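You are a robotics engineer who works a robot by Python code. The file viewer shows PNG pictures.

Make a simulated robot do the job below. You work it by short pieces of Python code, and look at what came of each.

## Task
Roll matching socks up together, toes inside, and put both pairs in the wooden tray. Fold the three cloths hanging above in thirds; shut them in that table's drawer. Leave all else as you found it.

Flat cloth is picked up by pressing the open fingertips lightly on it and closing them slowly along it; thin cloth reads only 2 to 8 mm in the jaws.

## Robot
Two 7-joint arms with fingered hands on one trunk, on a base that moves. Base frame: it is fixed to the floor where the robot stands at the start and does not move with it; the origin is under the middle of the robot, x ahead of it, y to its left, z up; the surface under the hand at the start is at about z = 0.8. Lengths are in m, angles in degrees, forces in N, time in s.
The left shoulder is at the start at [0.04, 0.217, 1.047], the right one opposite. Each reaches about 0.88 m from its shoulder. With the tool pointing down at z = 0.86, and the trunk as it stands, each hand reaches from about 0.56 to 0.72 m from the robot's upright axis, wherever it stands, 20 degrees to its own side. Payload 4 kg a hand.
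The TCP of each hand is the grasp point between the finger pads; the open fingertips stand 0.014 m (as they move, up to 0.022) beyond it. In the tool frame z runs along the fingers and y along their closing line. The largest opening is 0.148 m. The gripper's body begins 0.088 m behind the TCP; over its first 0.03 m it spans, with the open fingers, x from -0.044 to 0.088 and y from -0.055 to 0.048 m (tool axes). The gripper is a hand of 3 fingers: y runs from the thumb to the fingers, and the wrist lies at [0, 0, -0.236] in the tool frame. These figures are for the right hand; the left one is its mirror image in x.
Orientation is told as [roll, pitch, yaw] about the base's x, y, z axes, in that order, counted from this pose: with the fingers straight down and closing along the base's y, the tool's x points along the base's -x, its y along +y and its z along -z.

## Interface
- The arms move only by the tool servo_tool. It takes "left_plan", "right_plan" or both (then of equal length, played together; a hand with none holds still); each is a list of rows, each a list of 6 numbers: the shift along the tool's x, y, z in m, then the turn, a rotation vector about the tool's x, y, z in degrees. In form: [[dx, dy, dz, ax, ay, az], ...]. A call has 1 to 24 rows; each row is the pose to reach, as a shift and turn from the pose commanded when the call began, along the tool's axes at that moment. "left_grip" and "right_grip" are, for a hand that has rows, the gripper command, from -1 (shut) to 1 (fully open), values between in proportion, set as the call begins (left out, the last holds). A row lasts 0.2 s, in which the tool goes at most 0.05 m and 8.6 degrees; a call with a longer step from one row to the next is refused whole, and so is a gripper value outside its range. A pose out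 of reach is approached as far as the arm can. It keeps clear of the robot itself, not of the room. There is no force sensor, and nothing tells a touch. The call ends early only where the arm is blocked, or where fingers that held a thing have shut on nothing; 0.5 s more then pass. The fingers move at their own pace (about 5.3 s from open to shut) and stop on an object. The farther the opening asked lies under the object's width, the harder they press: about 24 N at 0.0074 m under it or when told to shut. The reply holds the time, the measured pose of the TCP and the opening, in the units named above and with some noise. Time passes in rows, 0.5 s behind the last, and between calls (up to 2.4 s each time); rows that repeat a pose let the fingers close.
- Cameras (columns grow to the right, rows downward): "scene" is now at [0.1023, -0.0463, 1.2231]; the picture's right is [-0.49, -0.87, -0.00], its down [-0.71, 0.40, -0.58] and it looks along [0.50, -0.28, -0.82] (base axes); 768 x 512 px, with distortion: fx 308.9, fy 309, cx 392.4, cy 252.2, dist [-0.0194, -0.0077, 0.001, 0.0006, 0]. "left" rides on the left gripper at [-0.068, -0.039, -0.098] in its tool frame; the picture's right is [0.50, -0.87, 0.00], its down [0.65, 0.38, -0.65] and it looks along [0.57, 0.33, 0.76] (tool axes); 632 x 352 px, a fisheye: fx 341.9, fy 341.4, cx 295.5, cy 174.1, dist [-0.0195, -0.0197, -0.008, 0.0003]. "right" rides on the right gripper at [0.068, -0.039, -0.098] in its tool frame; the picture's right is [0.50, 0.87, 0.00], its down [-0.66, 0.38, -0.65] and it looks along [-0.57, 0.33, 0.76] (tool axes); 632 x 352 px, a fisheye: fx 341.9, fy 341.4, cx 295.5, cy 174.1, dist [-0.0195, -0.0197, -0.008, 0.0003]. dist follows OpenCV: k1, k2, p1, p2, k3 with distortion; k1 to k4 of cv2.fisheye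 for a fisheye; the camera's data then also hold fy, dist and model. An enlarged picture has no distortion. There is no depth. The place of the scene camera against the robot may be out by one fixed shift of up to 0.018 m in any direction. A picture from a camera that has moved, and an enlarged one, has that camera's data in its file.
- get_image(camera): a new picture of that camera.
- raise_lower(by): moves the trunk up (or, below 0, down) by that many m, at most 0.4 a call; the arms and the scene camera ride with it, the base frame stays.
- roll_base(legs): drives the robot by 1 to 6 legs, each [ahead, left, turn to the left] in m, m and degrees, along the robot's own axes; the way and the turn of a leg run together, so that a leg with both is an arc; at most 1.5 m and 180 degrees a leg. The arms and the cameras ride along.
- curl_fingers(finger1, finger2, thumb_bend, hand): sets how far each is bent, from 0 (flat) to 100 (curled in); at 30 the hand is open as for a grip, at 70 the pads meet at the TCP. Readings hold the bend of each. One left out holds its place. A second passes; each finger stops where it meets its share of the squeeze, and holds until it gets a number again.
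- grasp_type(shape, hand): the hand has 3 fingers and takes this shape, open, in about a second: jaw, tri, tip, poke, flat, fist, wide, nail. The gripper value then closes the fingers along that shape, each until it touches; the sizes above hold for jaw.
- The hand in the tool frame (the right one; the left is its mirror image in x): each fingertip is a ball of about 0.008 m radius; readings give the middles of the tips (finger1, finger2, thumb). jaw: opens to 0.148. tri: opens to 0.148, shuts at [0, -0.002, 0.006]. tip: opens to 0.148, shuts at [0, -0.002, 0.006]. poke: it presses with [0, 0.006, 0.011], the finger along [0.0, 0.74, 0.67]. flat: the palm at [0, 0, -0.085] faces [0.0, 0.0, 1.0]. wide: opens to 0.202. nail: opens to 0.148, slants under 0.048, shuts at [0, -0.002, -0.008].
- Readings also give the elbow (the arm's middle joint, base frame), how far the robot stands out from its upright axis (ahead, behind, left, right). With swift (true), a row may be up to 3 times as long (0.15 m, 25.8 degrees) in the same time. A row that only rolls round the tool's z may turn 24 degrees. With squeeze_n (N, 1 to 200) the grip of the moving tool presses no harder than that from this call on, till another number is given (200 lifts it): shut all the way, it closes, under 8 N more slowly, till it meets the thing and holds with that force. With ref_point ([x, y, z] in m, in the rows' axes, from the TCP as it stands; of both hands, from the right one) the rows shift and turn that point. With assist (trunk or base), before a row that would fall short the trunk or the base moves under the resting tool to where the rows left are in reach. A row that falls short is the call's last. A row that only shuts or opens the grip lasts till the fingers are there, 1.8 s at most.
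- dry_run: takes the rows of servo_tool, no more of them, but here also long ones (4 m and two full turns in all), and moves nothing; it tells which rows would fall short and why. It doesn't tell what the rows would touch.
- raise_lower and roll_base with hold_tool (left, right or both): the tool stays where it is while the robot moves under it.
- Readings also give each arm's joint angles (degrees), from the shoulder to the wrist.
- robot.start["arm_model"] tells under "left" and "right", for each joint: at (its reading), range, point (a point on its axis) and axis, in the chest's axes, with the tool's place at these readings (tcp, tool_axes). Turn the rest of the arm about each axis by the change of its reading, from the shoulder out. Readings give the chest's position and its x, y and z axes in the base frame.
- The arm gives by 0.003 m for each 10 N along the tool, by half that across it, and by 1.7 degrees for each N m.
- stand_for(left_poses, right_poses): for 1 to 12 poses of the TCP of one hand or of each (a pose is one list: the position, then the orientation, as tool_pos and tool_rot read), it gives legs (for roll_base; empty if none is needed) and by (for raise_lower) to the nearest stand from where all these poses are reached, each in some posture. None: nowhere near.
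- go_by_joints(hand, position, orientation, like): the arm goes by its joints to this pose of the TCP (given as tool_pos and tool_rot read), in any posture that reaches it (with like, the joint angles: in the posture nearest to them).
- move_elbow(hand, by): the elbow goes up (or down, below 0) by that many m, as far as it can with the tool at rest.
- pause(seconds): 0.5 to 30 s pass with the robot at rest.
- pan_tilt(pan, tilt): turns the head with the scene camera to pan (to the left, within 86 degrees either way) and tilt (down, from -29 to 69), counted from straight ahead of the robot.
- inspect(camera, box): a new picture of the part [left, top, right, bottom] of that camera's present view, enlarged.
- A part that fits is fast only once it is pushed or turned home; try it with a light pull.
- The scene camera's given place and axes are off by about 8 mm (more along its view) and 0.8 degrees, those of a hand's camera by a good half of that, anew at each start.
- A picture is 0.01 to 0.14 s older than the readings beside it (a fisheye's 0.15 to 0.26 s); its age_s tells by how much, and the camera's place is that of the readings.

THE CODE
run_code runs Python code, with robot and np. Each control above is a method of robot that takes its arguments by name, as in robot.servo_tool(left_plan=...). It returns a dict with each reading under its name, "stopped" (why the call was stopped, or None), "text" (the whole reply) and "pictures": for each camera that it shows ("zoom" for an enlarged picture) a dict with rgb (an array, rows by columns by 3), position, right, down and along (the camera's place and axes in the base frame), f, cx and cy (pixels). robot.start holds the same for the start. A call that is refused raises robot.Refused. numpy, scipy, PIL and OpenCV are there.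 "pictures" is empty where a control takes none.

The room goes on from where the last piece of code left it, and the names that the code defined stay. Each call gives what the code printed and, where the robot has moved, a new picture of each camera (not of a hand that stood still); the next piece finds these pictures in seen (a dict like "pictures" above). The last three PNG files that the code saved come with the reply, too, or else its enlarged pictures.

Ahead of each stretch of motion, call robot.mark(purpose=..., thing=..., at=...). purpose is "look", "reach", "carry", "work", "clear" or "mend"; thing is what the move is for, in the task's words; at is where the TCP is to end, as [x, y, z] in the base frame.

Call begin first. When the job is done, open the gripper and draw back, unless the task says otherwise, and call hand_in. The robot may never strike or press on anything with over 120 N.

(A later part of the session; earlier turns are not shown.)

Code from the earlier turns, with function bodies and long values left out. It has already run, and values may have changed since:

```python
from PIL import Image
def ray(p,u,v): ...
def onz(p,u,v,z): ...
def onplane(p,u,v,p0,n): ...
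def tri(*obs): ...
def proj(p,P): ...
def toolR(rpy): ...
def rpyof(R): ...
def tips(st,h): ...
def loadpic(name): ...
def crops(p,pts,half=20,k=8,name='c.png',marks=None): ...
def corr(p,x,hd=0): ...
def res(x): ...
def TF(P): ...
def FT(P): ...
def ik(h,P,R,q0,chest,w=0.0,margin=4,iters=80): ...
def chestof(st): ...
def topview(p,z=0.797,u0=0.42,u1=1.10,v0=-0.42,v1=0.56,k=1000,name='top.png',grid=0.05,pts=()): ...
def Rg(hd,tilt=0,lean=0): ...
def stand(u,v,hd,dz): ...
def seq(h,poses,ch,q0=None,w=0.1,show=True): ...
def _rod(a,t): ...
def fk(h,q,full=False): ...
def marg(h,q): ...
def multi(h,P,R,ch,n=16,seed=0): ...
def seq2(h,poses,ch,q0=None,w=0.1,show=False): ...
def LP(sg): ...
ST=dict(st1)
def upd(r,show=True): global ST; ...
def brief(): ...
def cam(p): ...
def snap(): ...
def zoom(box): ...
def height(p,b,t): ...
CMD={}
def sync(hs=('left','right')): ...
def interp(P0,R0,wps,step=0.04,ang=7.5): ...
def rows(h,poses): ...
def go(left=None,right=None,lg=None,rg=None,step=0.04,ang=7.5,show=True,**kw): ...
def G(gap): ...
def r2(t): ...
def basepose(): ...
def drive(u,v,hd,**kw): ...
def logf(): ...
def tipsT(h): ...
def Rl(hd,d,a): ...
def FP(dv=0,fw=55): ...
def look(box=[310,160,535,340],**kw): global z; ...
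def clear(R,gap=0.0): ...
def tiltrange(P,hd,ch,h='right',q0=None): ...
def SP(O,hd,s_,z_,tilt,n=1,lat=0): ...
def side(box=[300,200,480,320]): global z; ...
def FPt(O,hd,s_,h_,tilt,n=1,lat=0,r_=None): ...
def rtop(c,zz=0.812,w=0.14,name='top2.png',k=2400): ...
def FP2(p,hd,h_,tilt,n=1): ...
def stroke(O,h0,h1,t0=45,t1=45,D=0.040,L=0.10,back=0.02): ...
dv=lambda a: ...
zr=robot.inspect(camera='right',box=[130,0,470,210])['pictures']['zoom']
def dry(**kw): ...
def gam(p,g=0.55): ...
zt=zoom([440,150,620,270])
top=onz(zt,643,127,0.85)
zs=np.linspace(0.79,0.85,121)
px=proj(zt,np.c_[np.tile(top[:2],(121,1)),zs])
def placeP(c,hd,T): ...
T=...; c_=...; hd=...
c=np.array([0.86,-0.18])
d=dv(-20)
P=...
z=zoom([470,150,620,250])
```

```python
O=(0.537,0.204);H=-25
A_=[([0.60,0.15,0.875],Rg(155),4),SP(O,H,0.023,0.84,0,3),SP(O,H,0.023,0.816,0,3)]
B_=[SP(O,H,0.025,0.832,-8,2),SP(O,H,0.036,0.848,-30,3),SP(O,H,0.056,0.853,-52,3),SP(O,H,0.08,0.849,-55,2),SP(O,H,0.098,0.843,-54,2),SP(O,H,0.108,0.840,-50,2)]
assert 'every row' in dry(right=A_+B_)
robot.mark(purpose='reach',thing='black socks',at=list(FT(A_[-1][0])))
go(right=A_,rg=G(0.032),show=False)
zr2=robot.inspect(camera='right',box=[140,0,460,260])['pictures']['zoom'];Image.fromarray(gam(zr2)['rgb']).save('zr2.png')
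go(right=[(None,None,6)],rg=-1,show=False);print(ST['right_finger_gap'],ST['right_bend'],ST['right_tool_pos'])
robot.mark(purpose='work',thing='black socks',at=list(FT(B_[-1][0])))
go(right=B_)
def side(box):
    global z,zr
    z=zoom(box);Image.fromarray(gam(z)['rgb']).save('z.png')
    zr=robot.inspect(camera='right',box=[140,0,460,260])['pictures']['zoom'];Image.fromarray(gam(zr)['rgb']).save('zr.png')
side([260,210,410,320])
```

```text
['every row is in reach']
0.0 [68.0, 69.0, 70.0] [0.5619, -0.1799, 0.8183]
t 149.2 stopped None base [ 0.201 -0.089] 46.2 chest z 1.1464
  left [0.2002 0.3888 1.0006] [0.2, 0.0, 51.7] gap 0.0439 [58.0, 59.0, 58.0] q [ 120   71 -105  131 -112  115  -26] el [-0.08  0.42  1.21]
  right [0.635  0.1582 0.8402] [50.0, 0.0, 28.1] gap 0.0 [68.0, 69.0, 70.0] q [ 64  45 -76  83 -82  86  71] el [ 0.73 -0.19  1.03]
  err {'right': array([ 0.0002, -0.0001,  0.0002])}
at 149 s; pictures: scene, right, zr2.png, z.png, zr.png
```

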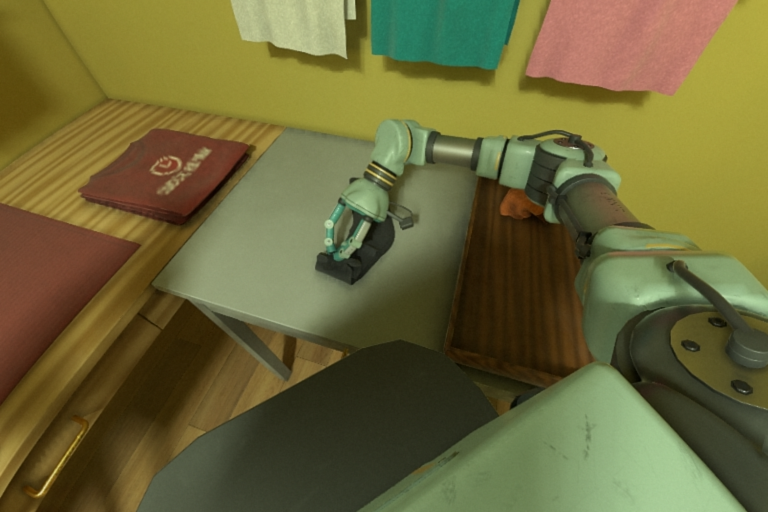

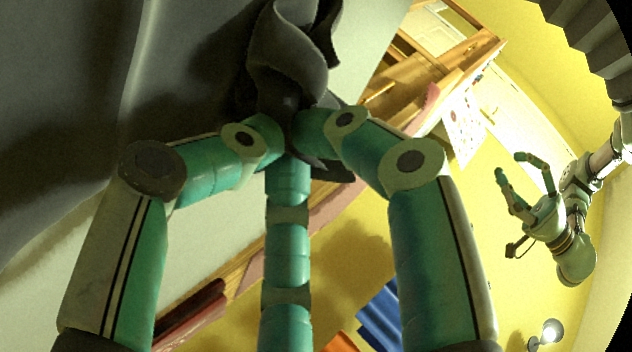

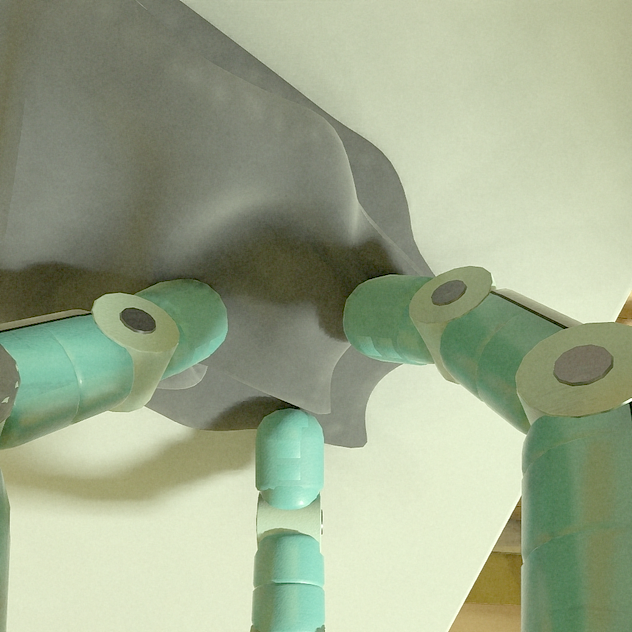

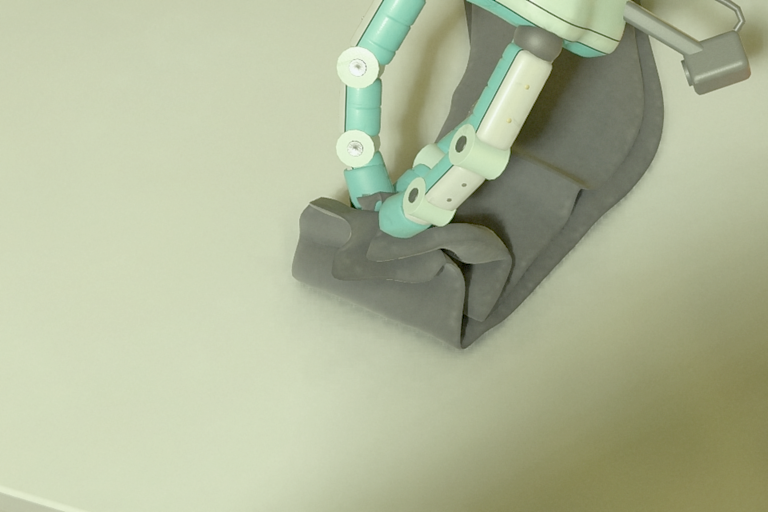

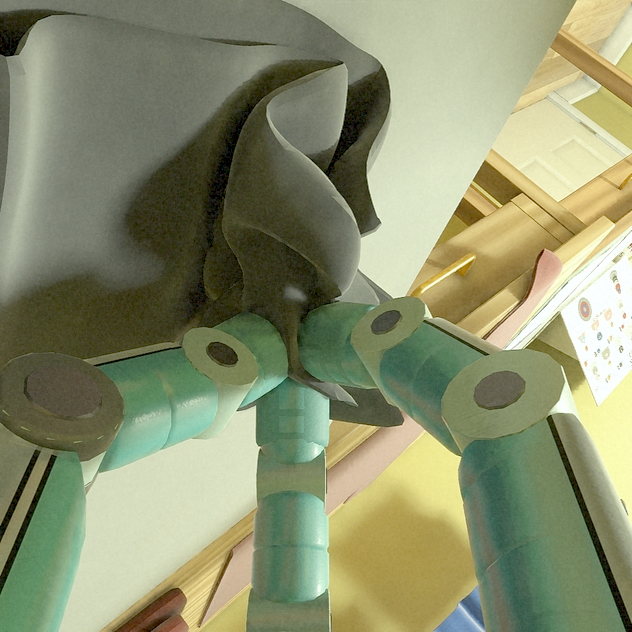

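```python
a=TF(onz(z,295,274,0.809));b=TF(onz(z,463,347,0.807));print(a,b,np.degrees(np.arctan2(*(a-b)[1::-1]))-90)
RF=0.03
N=(a+b)[:2]/2;HN=np.degrees(np.arctan2(*(a-b)[1::-1]))-90
P=[SP(O,H,0.108,0.842,-46,2),SP(O,H,0.11,0.845,-40,2),SP(O,H,0.114,0.865,-25,3),SP(O,H,0.09,0.89,0,4),FP2(N-dv(HN)*0.012,HN,0.06,28,4),FP2(N-dv(HN)*0.026,HN,0.036,45,3)]
assert 'every row' in dry(right=P)
go(right=P,rg=G(0.044))
side([260,210,410,320]);topview(gam(zr),z=0.81,name='top2.png',u0=0.54,u1=0.74,v0=0.08,v1=0.26,k=3000,grid=0.02)
```

```text
[0.6006 0.2002 0.809 ] [0.5876 0.1181 0.807 ] -9.022411107172829
['every row is in reach']
t 154.3 stopped None base [ 0.201 -0.089] 46.2 chest z 1.1469
  left [0.1997 0.3892 1.0004] [0.1, 0.0, 51.7] gap 0.0439 [58.0, 59.0, 58.0] q [ 119   71 -105  131 -112  115  -26] el [-0.08  0.42  1.21]
  right [0.5744 0.1624 0.8508] [-45.2, -0.1, 44.2] gap 0.0439 [58.0, 58.0, 58.0] q [  99   -2 -125  113 -146  122  129] el [0.61 0.08 1.19]
  err {'right': array([-0.0003,  0.0002, -0.    ])}
at 154 s; pictures: scene, right, z.png, zr.png, top2.png
```

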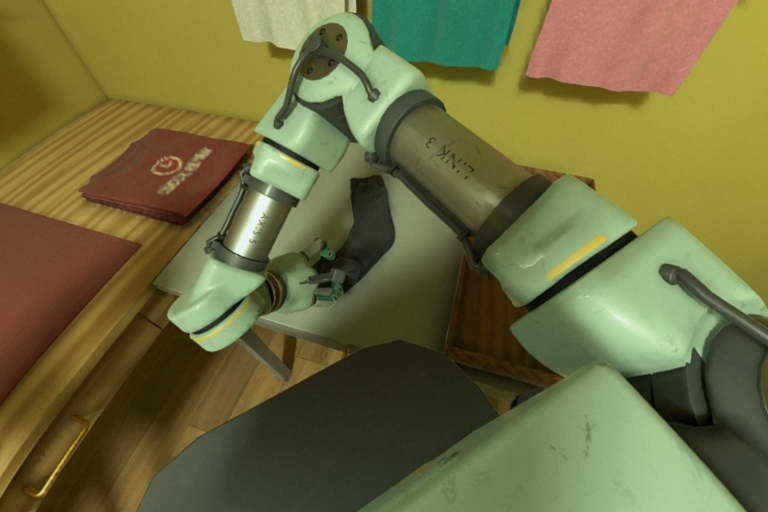

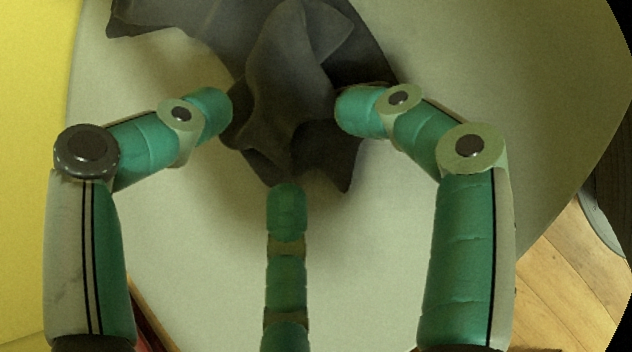

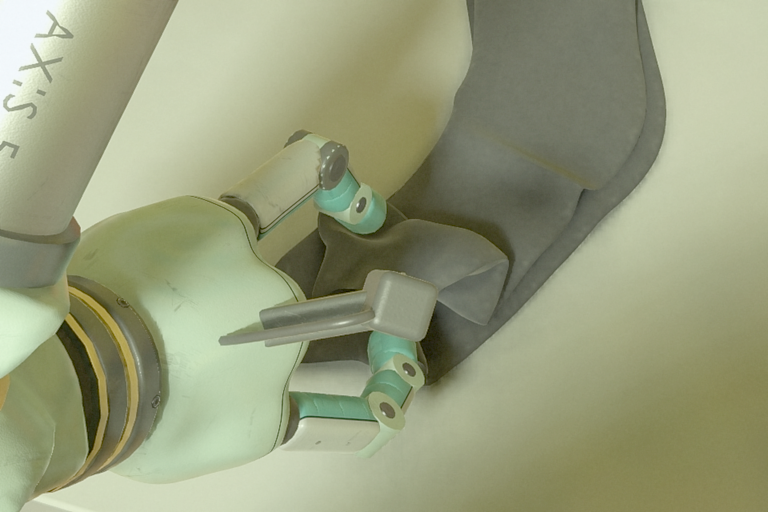

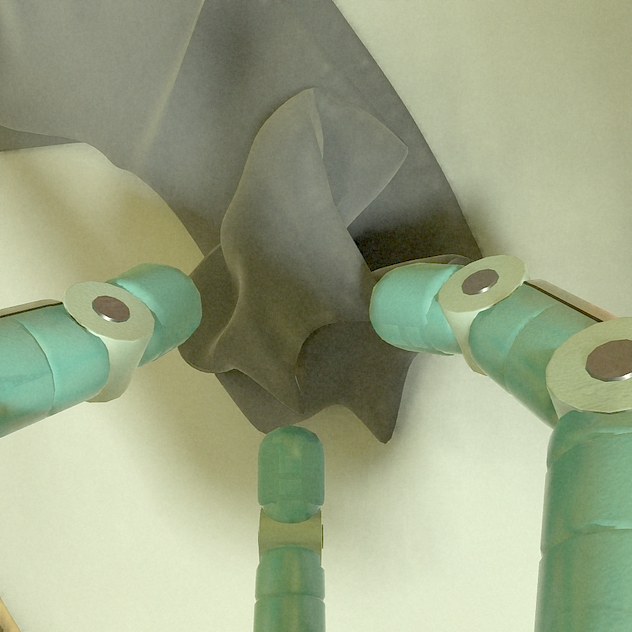

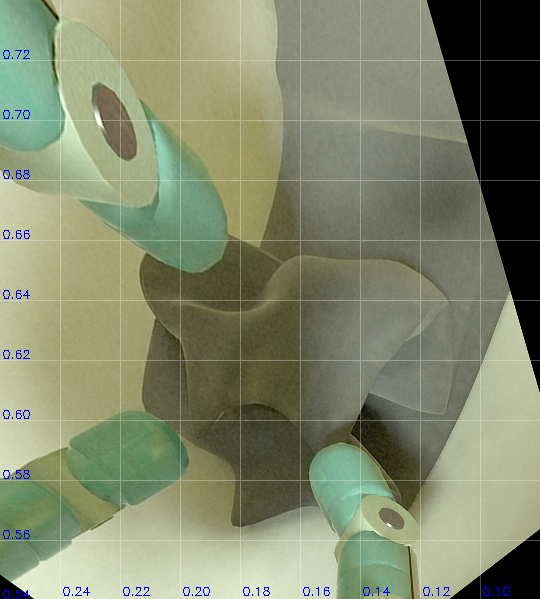

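```python
def enh(p,lo=10,hi=110):
    q=dict(p);q['rgb']=(255*np.clip((p['rgb'].astype(float)-lo)/(hi-lo),0,1)**0.8).astype(np.uint8);return q
zr=robot.inspect(camera='right',box=[210,10,410,210])['pictures']['zoom'];Image.fromarray(enh(zr)['rgb']).save('zr.png')
z=zoom([300,235,390,300]);Image.fromarray(enh(z)['rgb']).save('z.png')
print(tipsT('right'),TF(zr['position']),TF(z['position']))
```

```text
[[0.5637 0.1377 0.8357]
 [0.5723 0.1893 0.8358]
 [0.5995 0.1588 0.8678]] [0.5232 0.101  0.9477] [ 0.3144 -0.0426  1.3267]
at 154 s; pictures: zr.png, z.png
```

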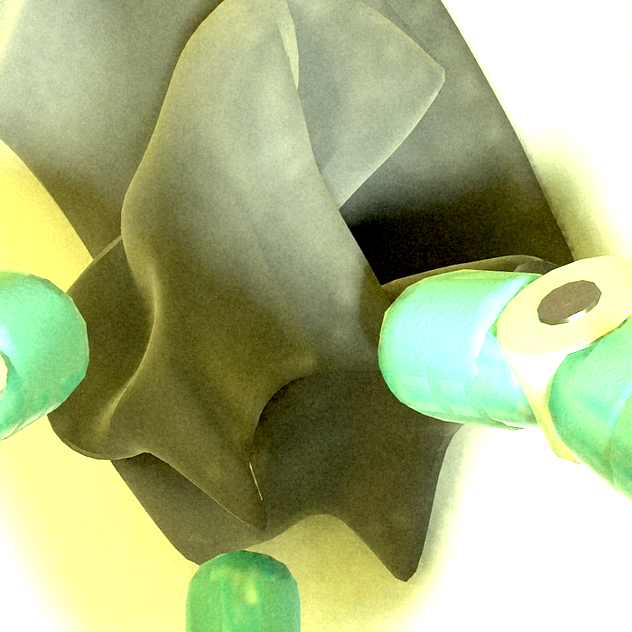

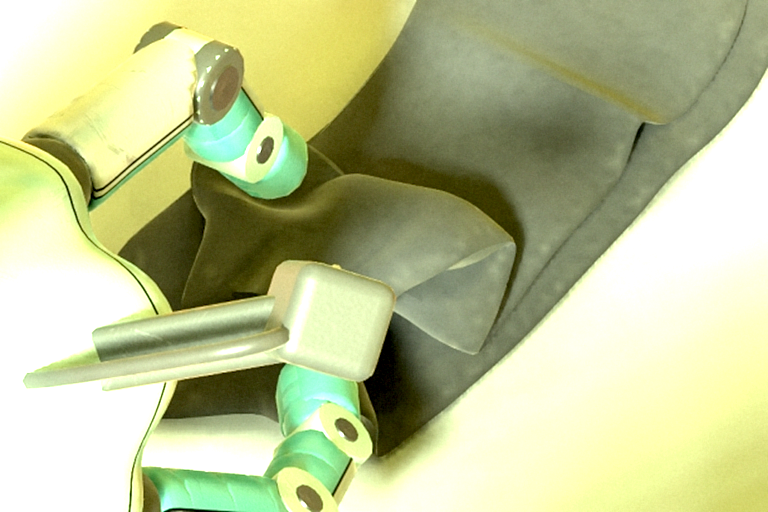

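```python
O=np.array((0.579,0.166));H=-20
pre=[FP2(O-dv(H)*0.03,H,0.04,45,2),FP2(O-dv(H)*0.048,H,0.028,45,2),FP2(O-dv(H)*0.042,H,0.0095,45,2)]
_,mid,post=stroke(O,H,H-2,45,45,D=0.036,L=0.10)
mid[0]=(mid[0][0],mid[0][1],3)
assert 'every row' in dry(right=pre+mid+post)
robot.mark(purpose='work',thing='black socks',at=list(FT(mid[-1][0])))
go(right=pre+mid[:1],show=False)
zr2=robot.inspect(camera='right',box=[140,0,460,260])['pictures']['zoom'];Image.fromarray(gam(zr2)['rgb']).save('zr2.png')
go(right=mid[1:4])
side([280,200,430,310])
```

```text
['every row is in reach']
t 158.6 stopped None base [ 0.201 -0.089] 46.2 chest z 1.1469
  left [0.1996 0.3893 1.0004] [0.1, 0.1, 51.7] gap 0.0439 [58.0, 59.0, 58.0] q [ 119   71 -105  131 -112  115  -26] el [-0.08  0.42  1.21]
  right [0.6218 0.1498 0.8526] [-45.0, -0.2, 32.2] gap 0.0443 [58.0, 58.0, 58.0] q [  99    4 -126  107 -142  122  128] el [0.64 0.06 1.18]
  err {'right': array([-0.0007, -0.    , -0.0002])}
at 159 s; pictures: scene, right, zr2.png, z.png, zr.png
```

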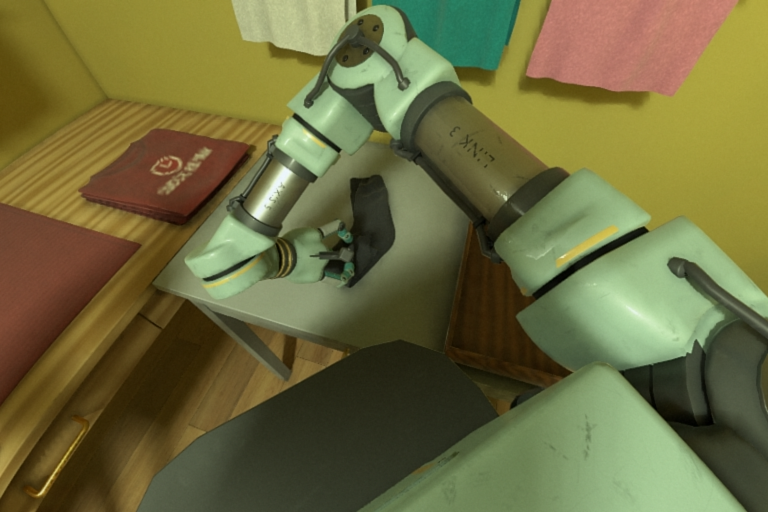

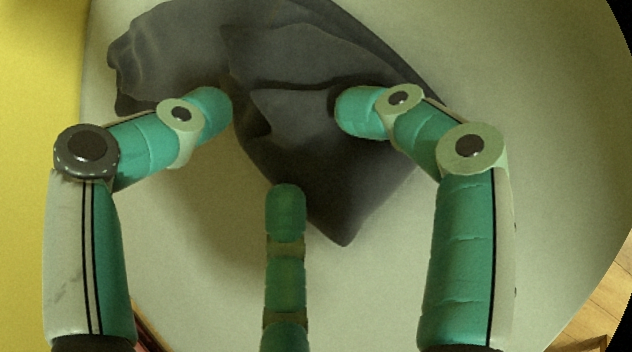

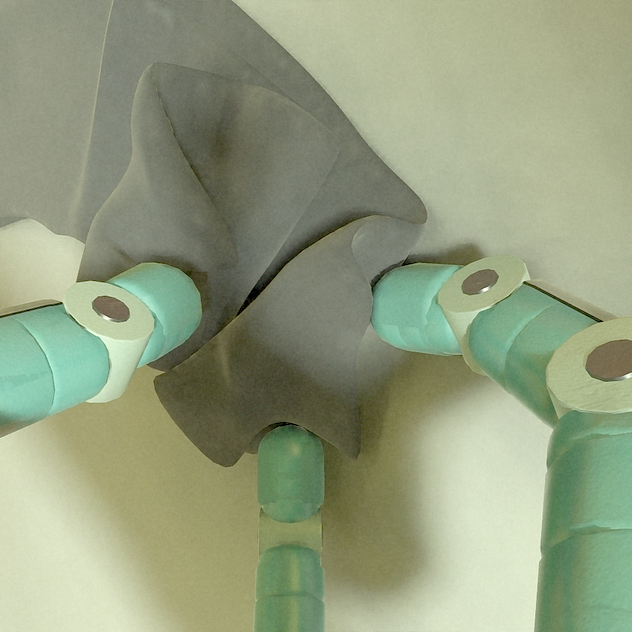

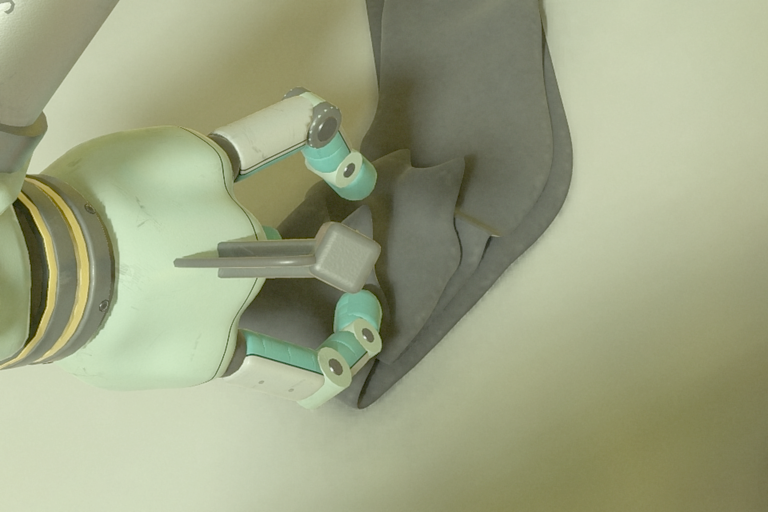

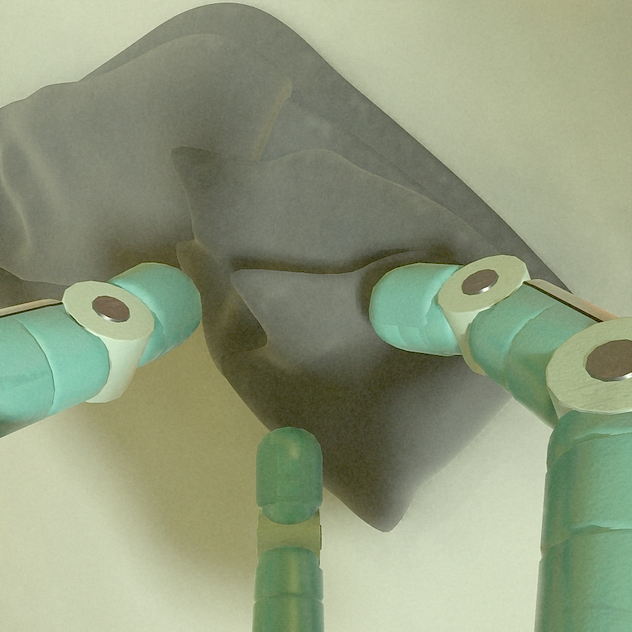

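```python
l=np.array([-dv(H)[1],dv(H)[0]])
P=[FP2(O+dv(H)*0.055-l*0.003,H,0.032,45,2),FP2(O+dv(H)*0.068-l*0.005,H,0.020,45,2),FP2(O+dv(H)*0.074-l*0.005,H,0.04,45,2),FP2(O+dv(H)*0.072-l*0.005,H,0.068,45,2)]
go(right=P)
side([280,200,430,310]);topview(gam(z),z=0.81,name='top1.png',u0=0.54,u1=0.78,v0=0.05,v1=0.26,k=3000,grid=0.02)
```

```text
t 161.1 stopped None base [ 0.201 -0.089] 46.2 chest z 1.1469
  left [0.1997 0.3892 1.0005] [0.1, 0.0, 51.7] gap 0.0439 [58.0, 59.0, 58.0] q [ 119   71 -105  131 -112  115  -26] el [-0.08  0.42  1.21]
  right [0.6505 0.1339 0.882 ] [-45.0, -0.1, 33.1] gap 0.0443 [58.0, 58.0, 58.0] q [ 103    9 -126  111 -142  121  126] el [0.66 0.03 1.21]
  err {'right': array([-0.0004, -0.0006, -0.0008])}
at 161 s; pictures: scene, right, z.png, zr.png, top1.png
```

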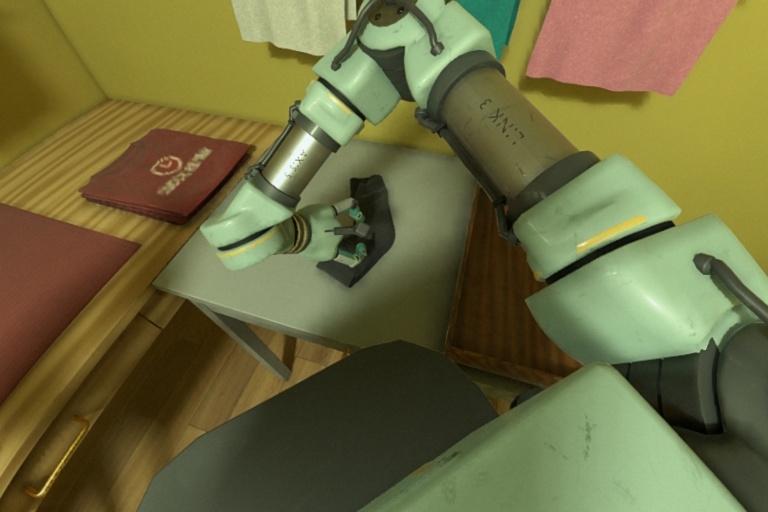

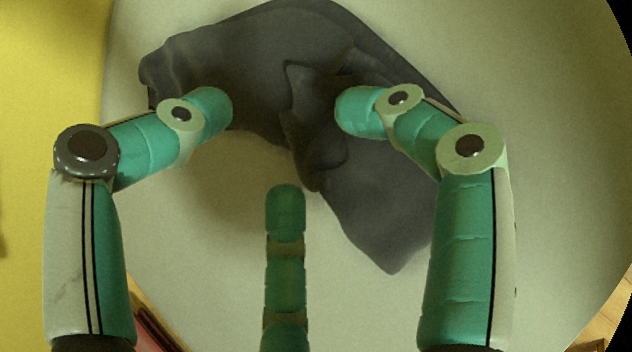

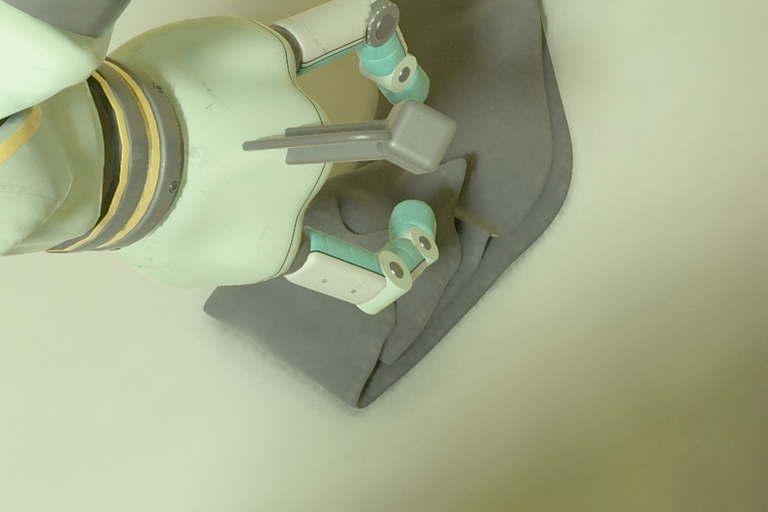

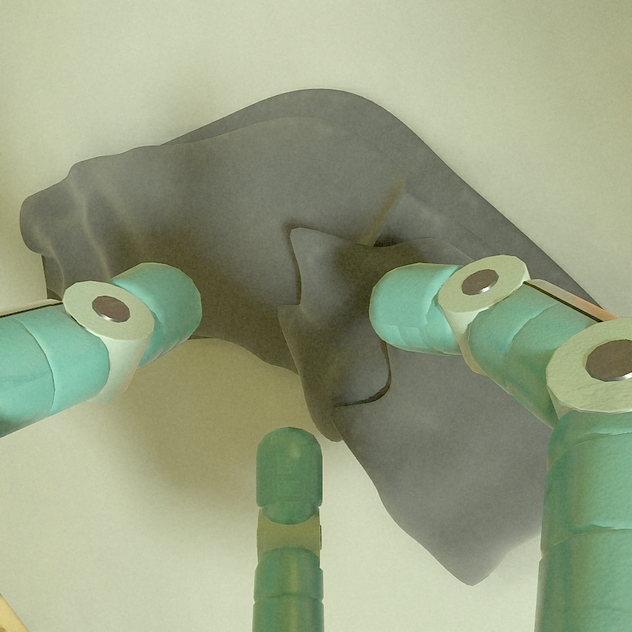

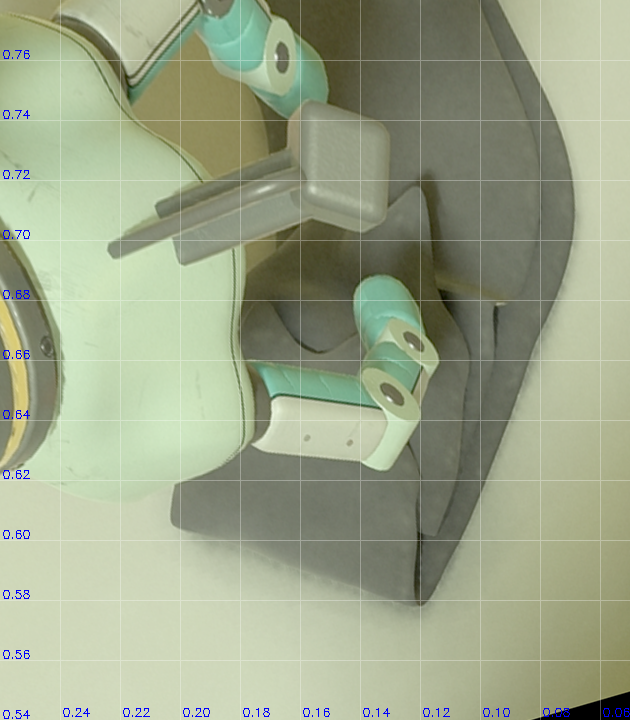

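```python
O=np.array((0.592,0.160));H=-19
pre,mid,post=stroke(O,H,H-2,45,45,D=0.037,L=0.098)
pre[1]=FP2(O-dv(H)*0.02,H,0.009,45,2);mid[0]=FP2(O+dv(H)*0.003,H,0.009,45,2)
over=[FP2(O-dv(H)*0.008,H,0.06,45,2)]
assert 'every row' in dry(right=over+pre+mid+post)
robot.mark(purpose='work',thing='black socks',at=list(FT(mid[-1][0])))
go(right=over+pre+mid[:4])
side([280,200,430,310])
```

```text
['every row is in reach']
t 164.3 stopped None base [ 0.201 -0.089] 46.2 chest z 1.1469
  left [0.1997 0.3894 1.0004] [0.1, 0.1, 51.7] gap 0.0439 [58.0, 59.0, 58.0] q [ 119   71 -105  131 -112  115  -26] el [-0.08  0.42  1.21]
  right [0.6346 0.1447 0.8535] [-45.1, 0.0, 33.5] gap 0.0443 [58.0, 58.0, 58.0] q [  99    5 -127  108 -143  120  128] el [0.64 0.05 1.19]
  err {'right': array([-0.0003, -0.0002, -0.0003])}
at 164 s; pictures: scene, right, z.png, zr.png
```

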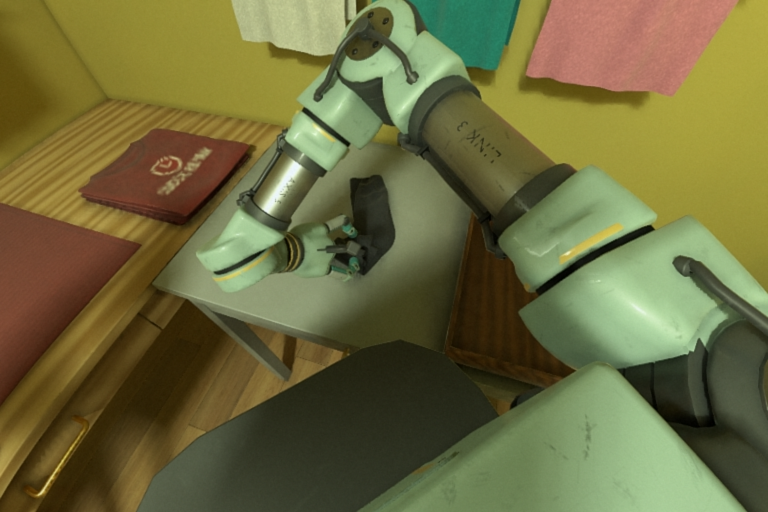

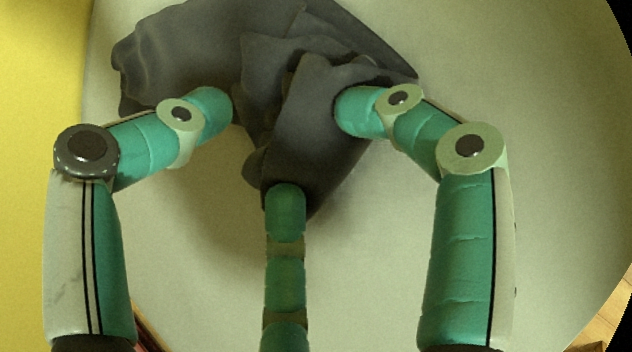

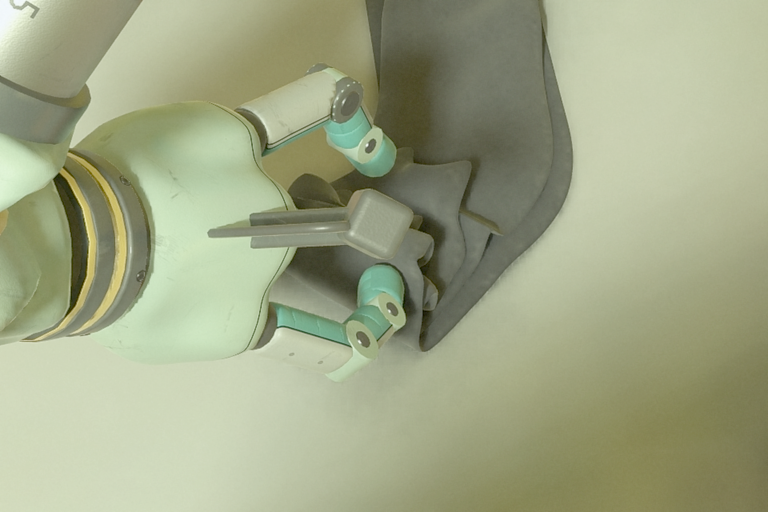

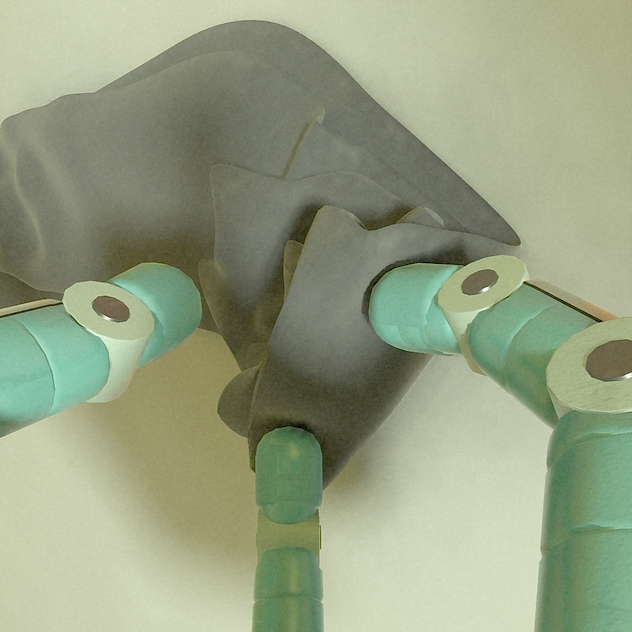

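```python
go(right=mid[4:]+post)
side([300,190,450,300]);topview(gam(z),z=0.812,name='top1.png',u0=0.58,u1=0.82,v0=0.03,v1=0.24,k=3000,grid=0.02)
```

```text
t 166.8 stopped None base [ 0.201 -0.089] 46.2 chest z 1.1469
  left [0.1997 0.3892 1.0005] [0.1, 0.0, 51.7] gap 0.0439 [58.0, 59.0, 58.0] q [ 119   71 -105  131 -112  115  -26] el [-0.08  0.42  1.21]
  right [0.6949 0.1217 0.8853] [-44.8, -0.1, 32.1] gap 0.0439 [58.0, 58.0, 58.0] q [ 105   14 -128  110 -143  117  122] el [ 0.68 -0.    1.22]
  err {'right': array([-0.0007, -0.0004, -0.0005])}
at 167 s; pictures: scene, right, z.png, zr.png, top1.png
```

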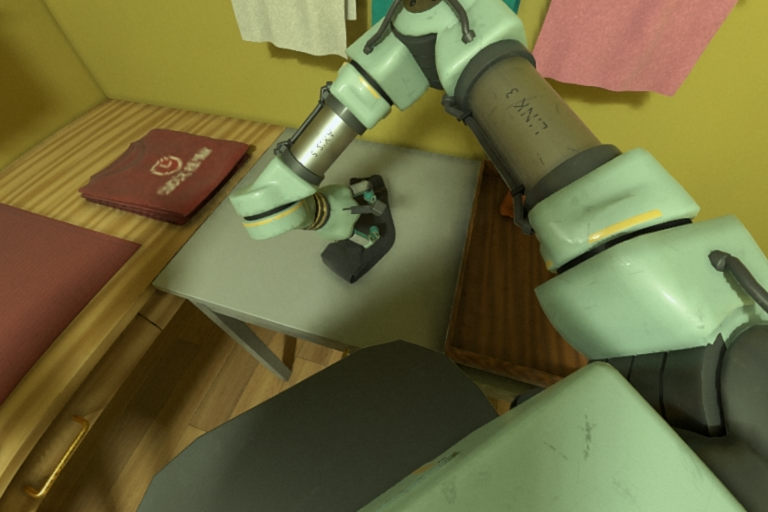

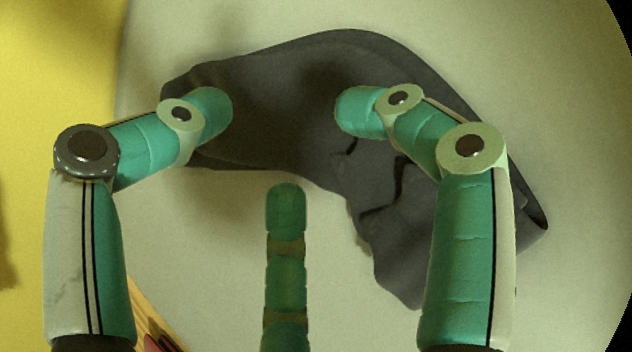

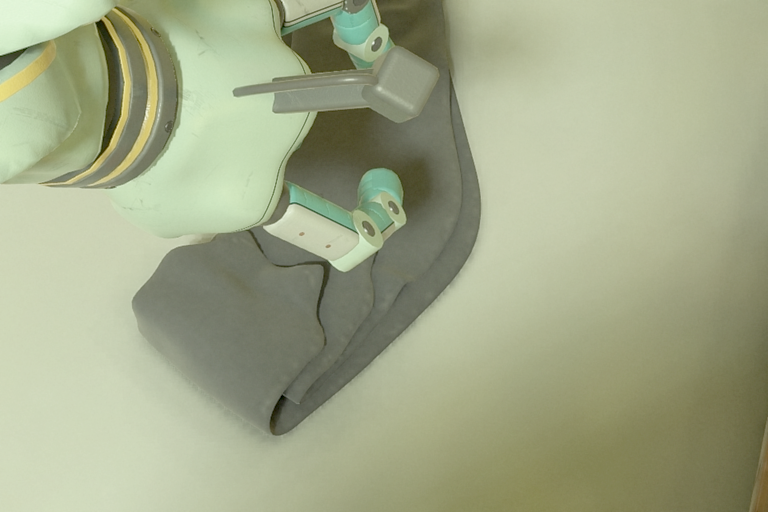

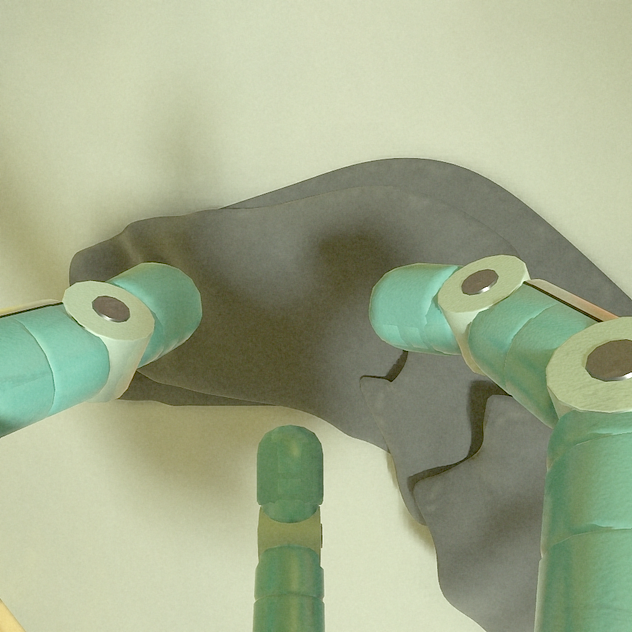

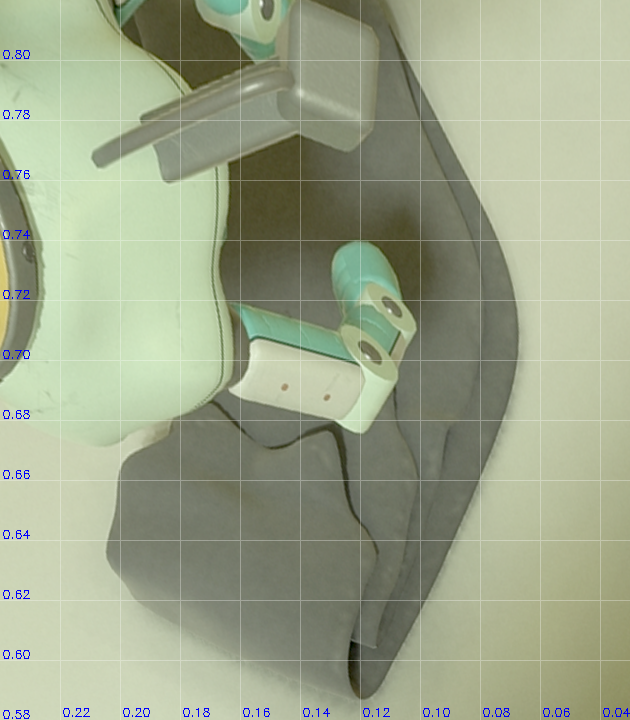

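```python
def stroke2(O,h0,h1,prof,t0=45,t1=45,back=0.02,up=0.04):
    O=np.array(O,float);L=prof[-1][0]
    pre=[FP2(O-dv(h0)*(back+0.004),h0,0.04,t0,2),FP2(O-dv(h0)*back,h0,0.009,t0,2)]
    out=[];p=O.copy();s0=0
    for s_,h_,n in prof:
        p=p+dv(h0+(h1-h0)*(s_+s0)/2/L)*(s_-s0);s0=s_
        out.append(FP2(p,h0+(h1-h0)*s_/L,h_,t0+(t1-t0)*s_/L,n))
    hl=prof[-1][1]
    post=[FP2(p+dv(h1)*0.006,h1,hl+0.02,t1,2),FP2(p+dv(h1)*0.006,h1,hl+up+0.008,t1,2)]
    return pre,out,post
O=np.array((0.604,0.157))
pre,mid,post=stroke2(O,-23,-10,[(0.002,0.009,2),(0.012,0.021,1),(0.026,0.037,2),(0.048,0.050,2),(0.075,0.052,2),(0.10,0.044,2),(0.122,0.030,2),(0.126,0.022,1)])
over=[FP2(O-dv(-23)*0.008,-23,0.062,45,3)]
assert 'every row' in dry(right=over+pre+mid+post)
robot.mark(purpose='work',thing='black socks',at=list(FT(mid[-1][0])))
go(right=over+pre+mid[:4],show=False)
zr2=robot.inspect(camera='right',box=[140,0,460,260])['pictures']['zoom'];Image.fromarray(gam(zr2)['rgb']).save('zr2.png')
go(right=mid[4:])
side([300,190,450,300])
```

```text
['every row is in reach']
t 172.6 stopped None base [ 0.201 -0.089] 46.2 chest z 1.1469
  left [0.1997 0.3892 1.0004] [0.1, 0.0, 51.7] gap 0.0439 [58.0, 59.0, 58.0] q [ 119   71 -105  131 -112  115  -26] el [-0.08  0.42  1.21]
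  right [0.7303 0.1193 0.8366] [-45.0, 0.2, 43.0] gap 0.0443 [58.0, 58.0, 58.0] q [ 100   18 -134  111 -152  107  121] el [ 0.69 -0.02  1.19]
  err {'right': array([-0.0006, -0.0009, -0.0002])}
at 173 s; pictures: scene, right, zr2.png, z.png, zr.png
```

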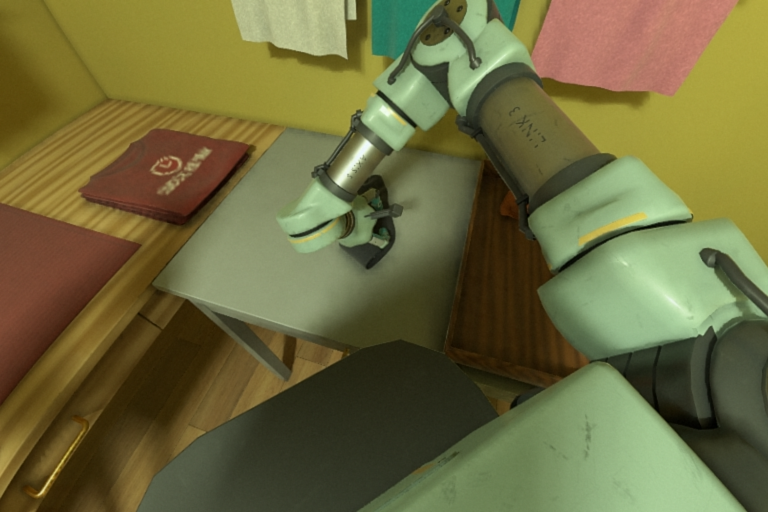

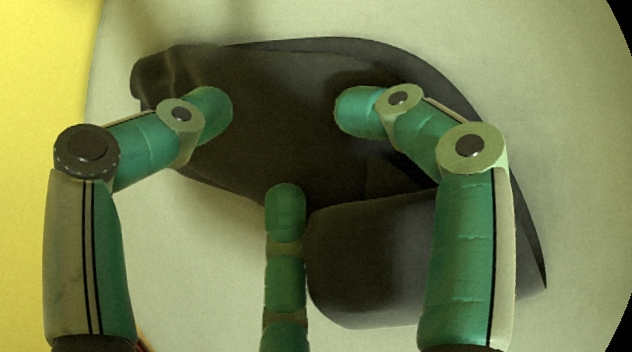

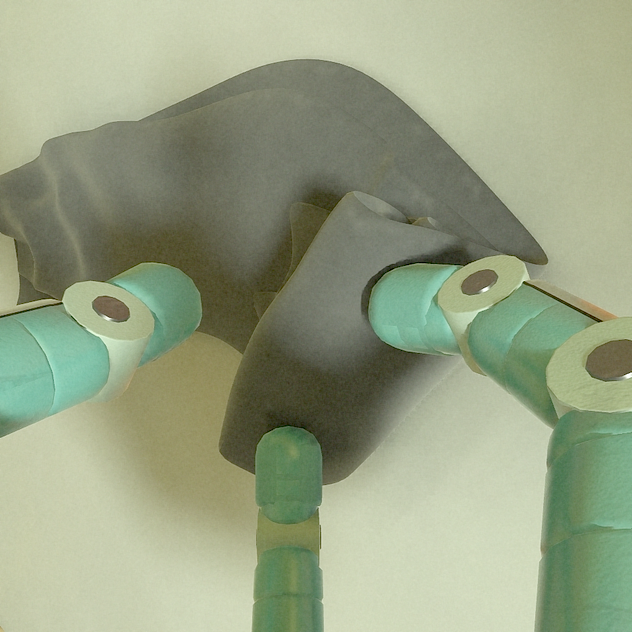

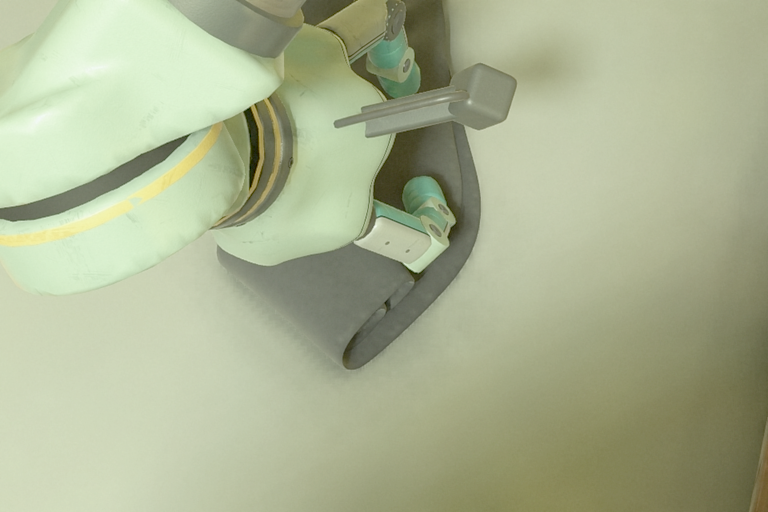

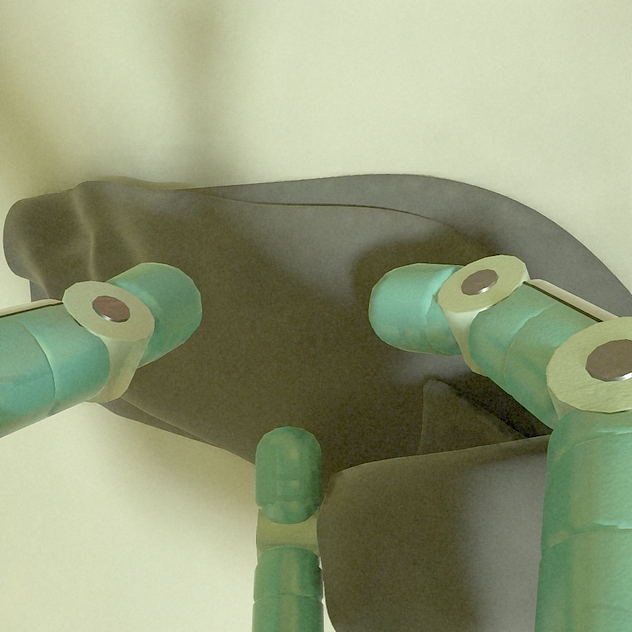

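```python
go(right=post)
side([300,190,450,300]);topview(gam(z),z=0.815,name='top1.png',u0=0.58,u1=0.82,v0=0.03,v1=0.24,k=3000,grid=0.02)
z3=zoom([335,225,410,280]);Image.fromarray(enh(z3,20,120)['rgb']).save('z.png')
```

```text
t 173.9 stopped None base [ 0.201 -0.089] 46.2 chest z 1.1469
  left [0.1996 0.3891 1.0005] [0.1, 0.0, 51.7] gap 0.0439 [58.0, 59.0, 58.0] q [ 119   71 -105  131 -112  115  -26] el [-0.08  0.42  1.21]
  right [0.7365 0.1182 0.8843] [-44.9, 0.2, 43.1] gap 0.0443 [58.0, 58.0, 58.0] q [ 107   20 -132  114 -149  109  117] el [ 0.7  -0.03  1.23]
  err {'right': array([-0.0003, -0.0009, -0.0005])}
at 174 s; pictures: scene, right, zr.png, top1.png, z.png
```

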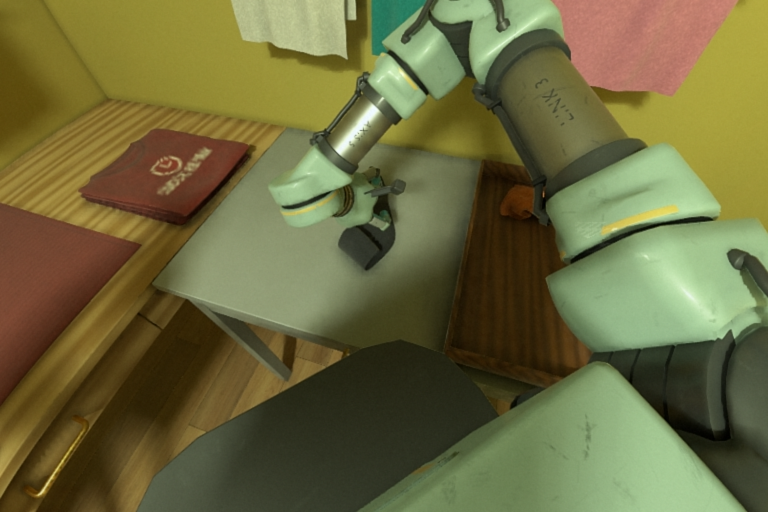

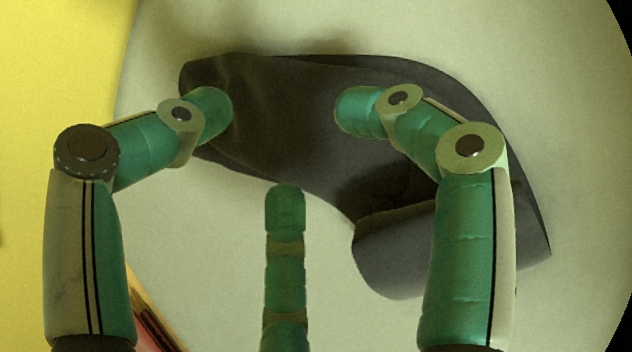

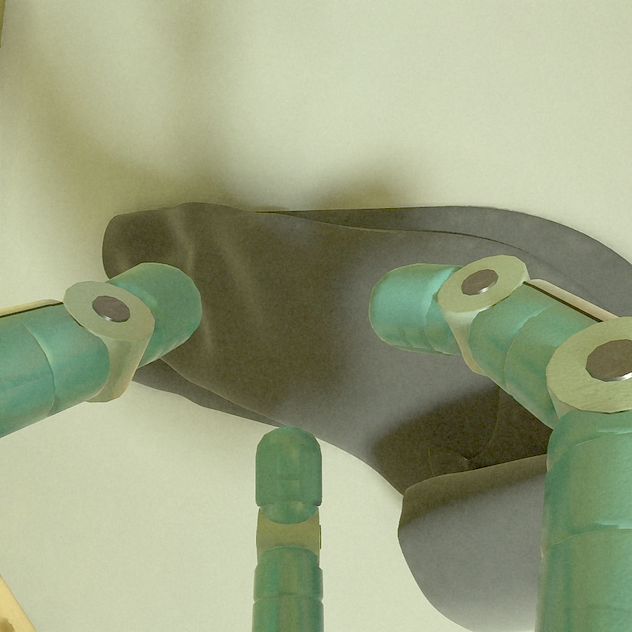

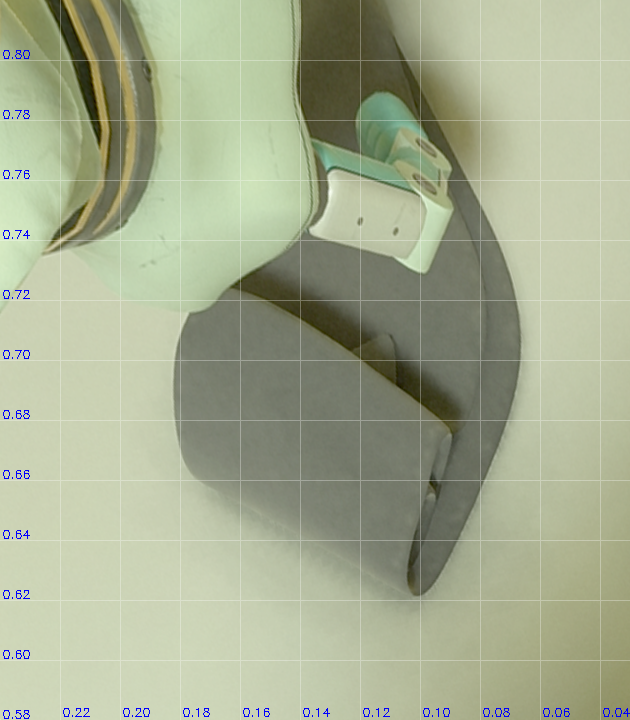

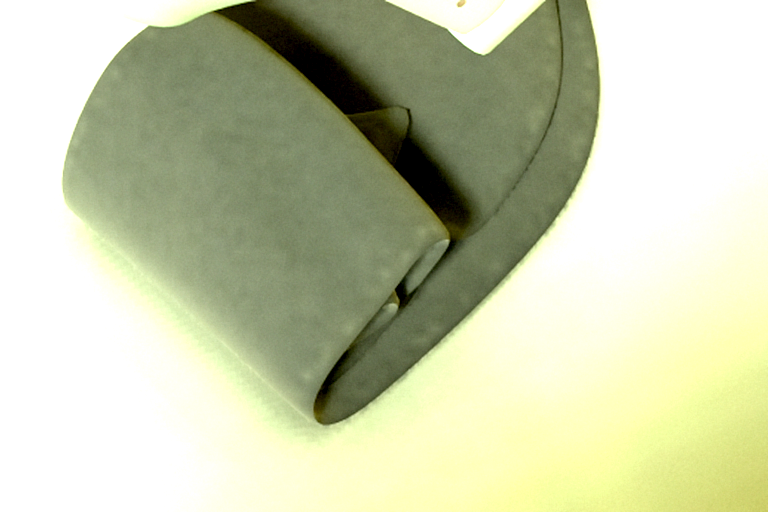

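```python
O=np.array((0.639,0.138))
pre,mid,post=stroke2(O,-25,6,[(0.002,0.009,2),(0.012,0.02,1),(0.024,0.034,2),(0.044,0.045,2),(0.068,0.046,2),(0.092,0.040,2),(0.112,0.031,2)],t0=45,t1=38)
over=[FP2(O-dv(-25)*0.008,-23,0.068,45,3)]
assert 'every row' in dry(right=over+pre+mid+post)
robot.mark(purpose='work',thing='black socks',at=list(FT(mid[-1][0])))
go(right=over+pre+mid+post)
side([320,170,470,280]);topview(gam(z),z=0.815,name='top1.png',u0=0.64,u1=0.88,v0=0.03,v1=0.24,k=3000,grid=0.02)
```

```text
['every row is in reach']
t 179.2 stopped None base [ 0.201 -0.089] 46.2 chest z 1.1458
  left [0.1998 0.3891 1.0006] [0.1, 0.0, 51.7] gap 0.0439 [58.0, 59.0, 58.0] q [ 120   71 -105  131 -112  115  -26] el [-0.08  0.42  1.21]
  right [0.7617 0.1211 0.8923] [-38.0, -0.2, 59.0] gap 0.0445 [58.0, 58.0, 58.0] q [ 110   31 -132  117 -149   93  106] el [ 0.72 -0.1   1.24]
  err {'right': array([-0.0005, -0.0001, -0.0007])}
at 180 s; pictures: scene, right, z.png, zr.png, top1.png
```

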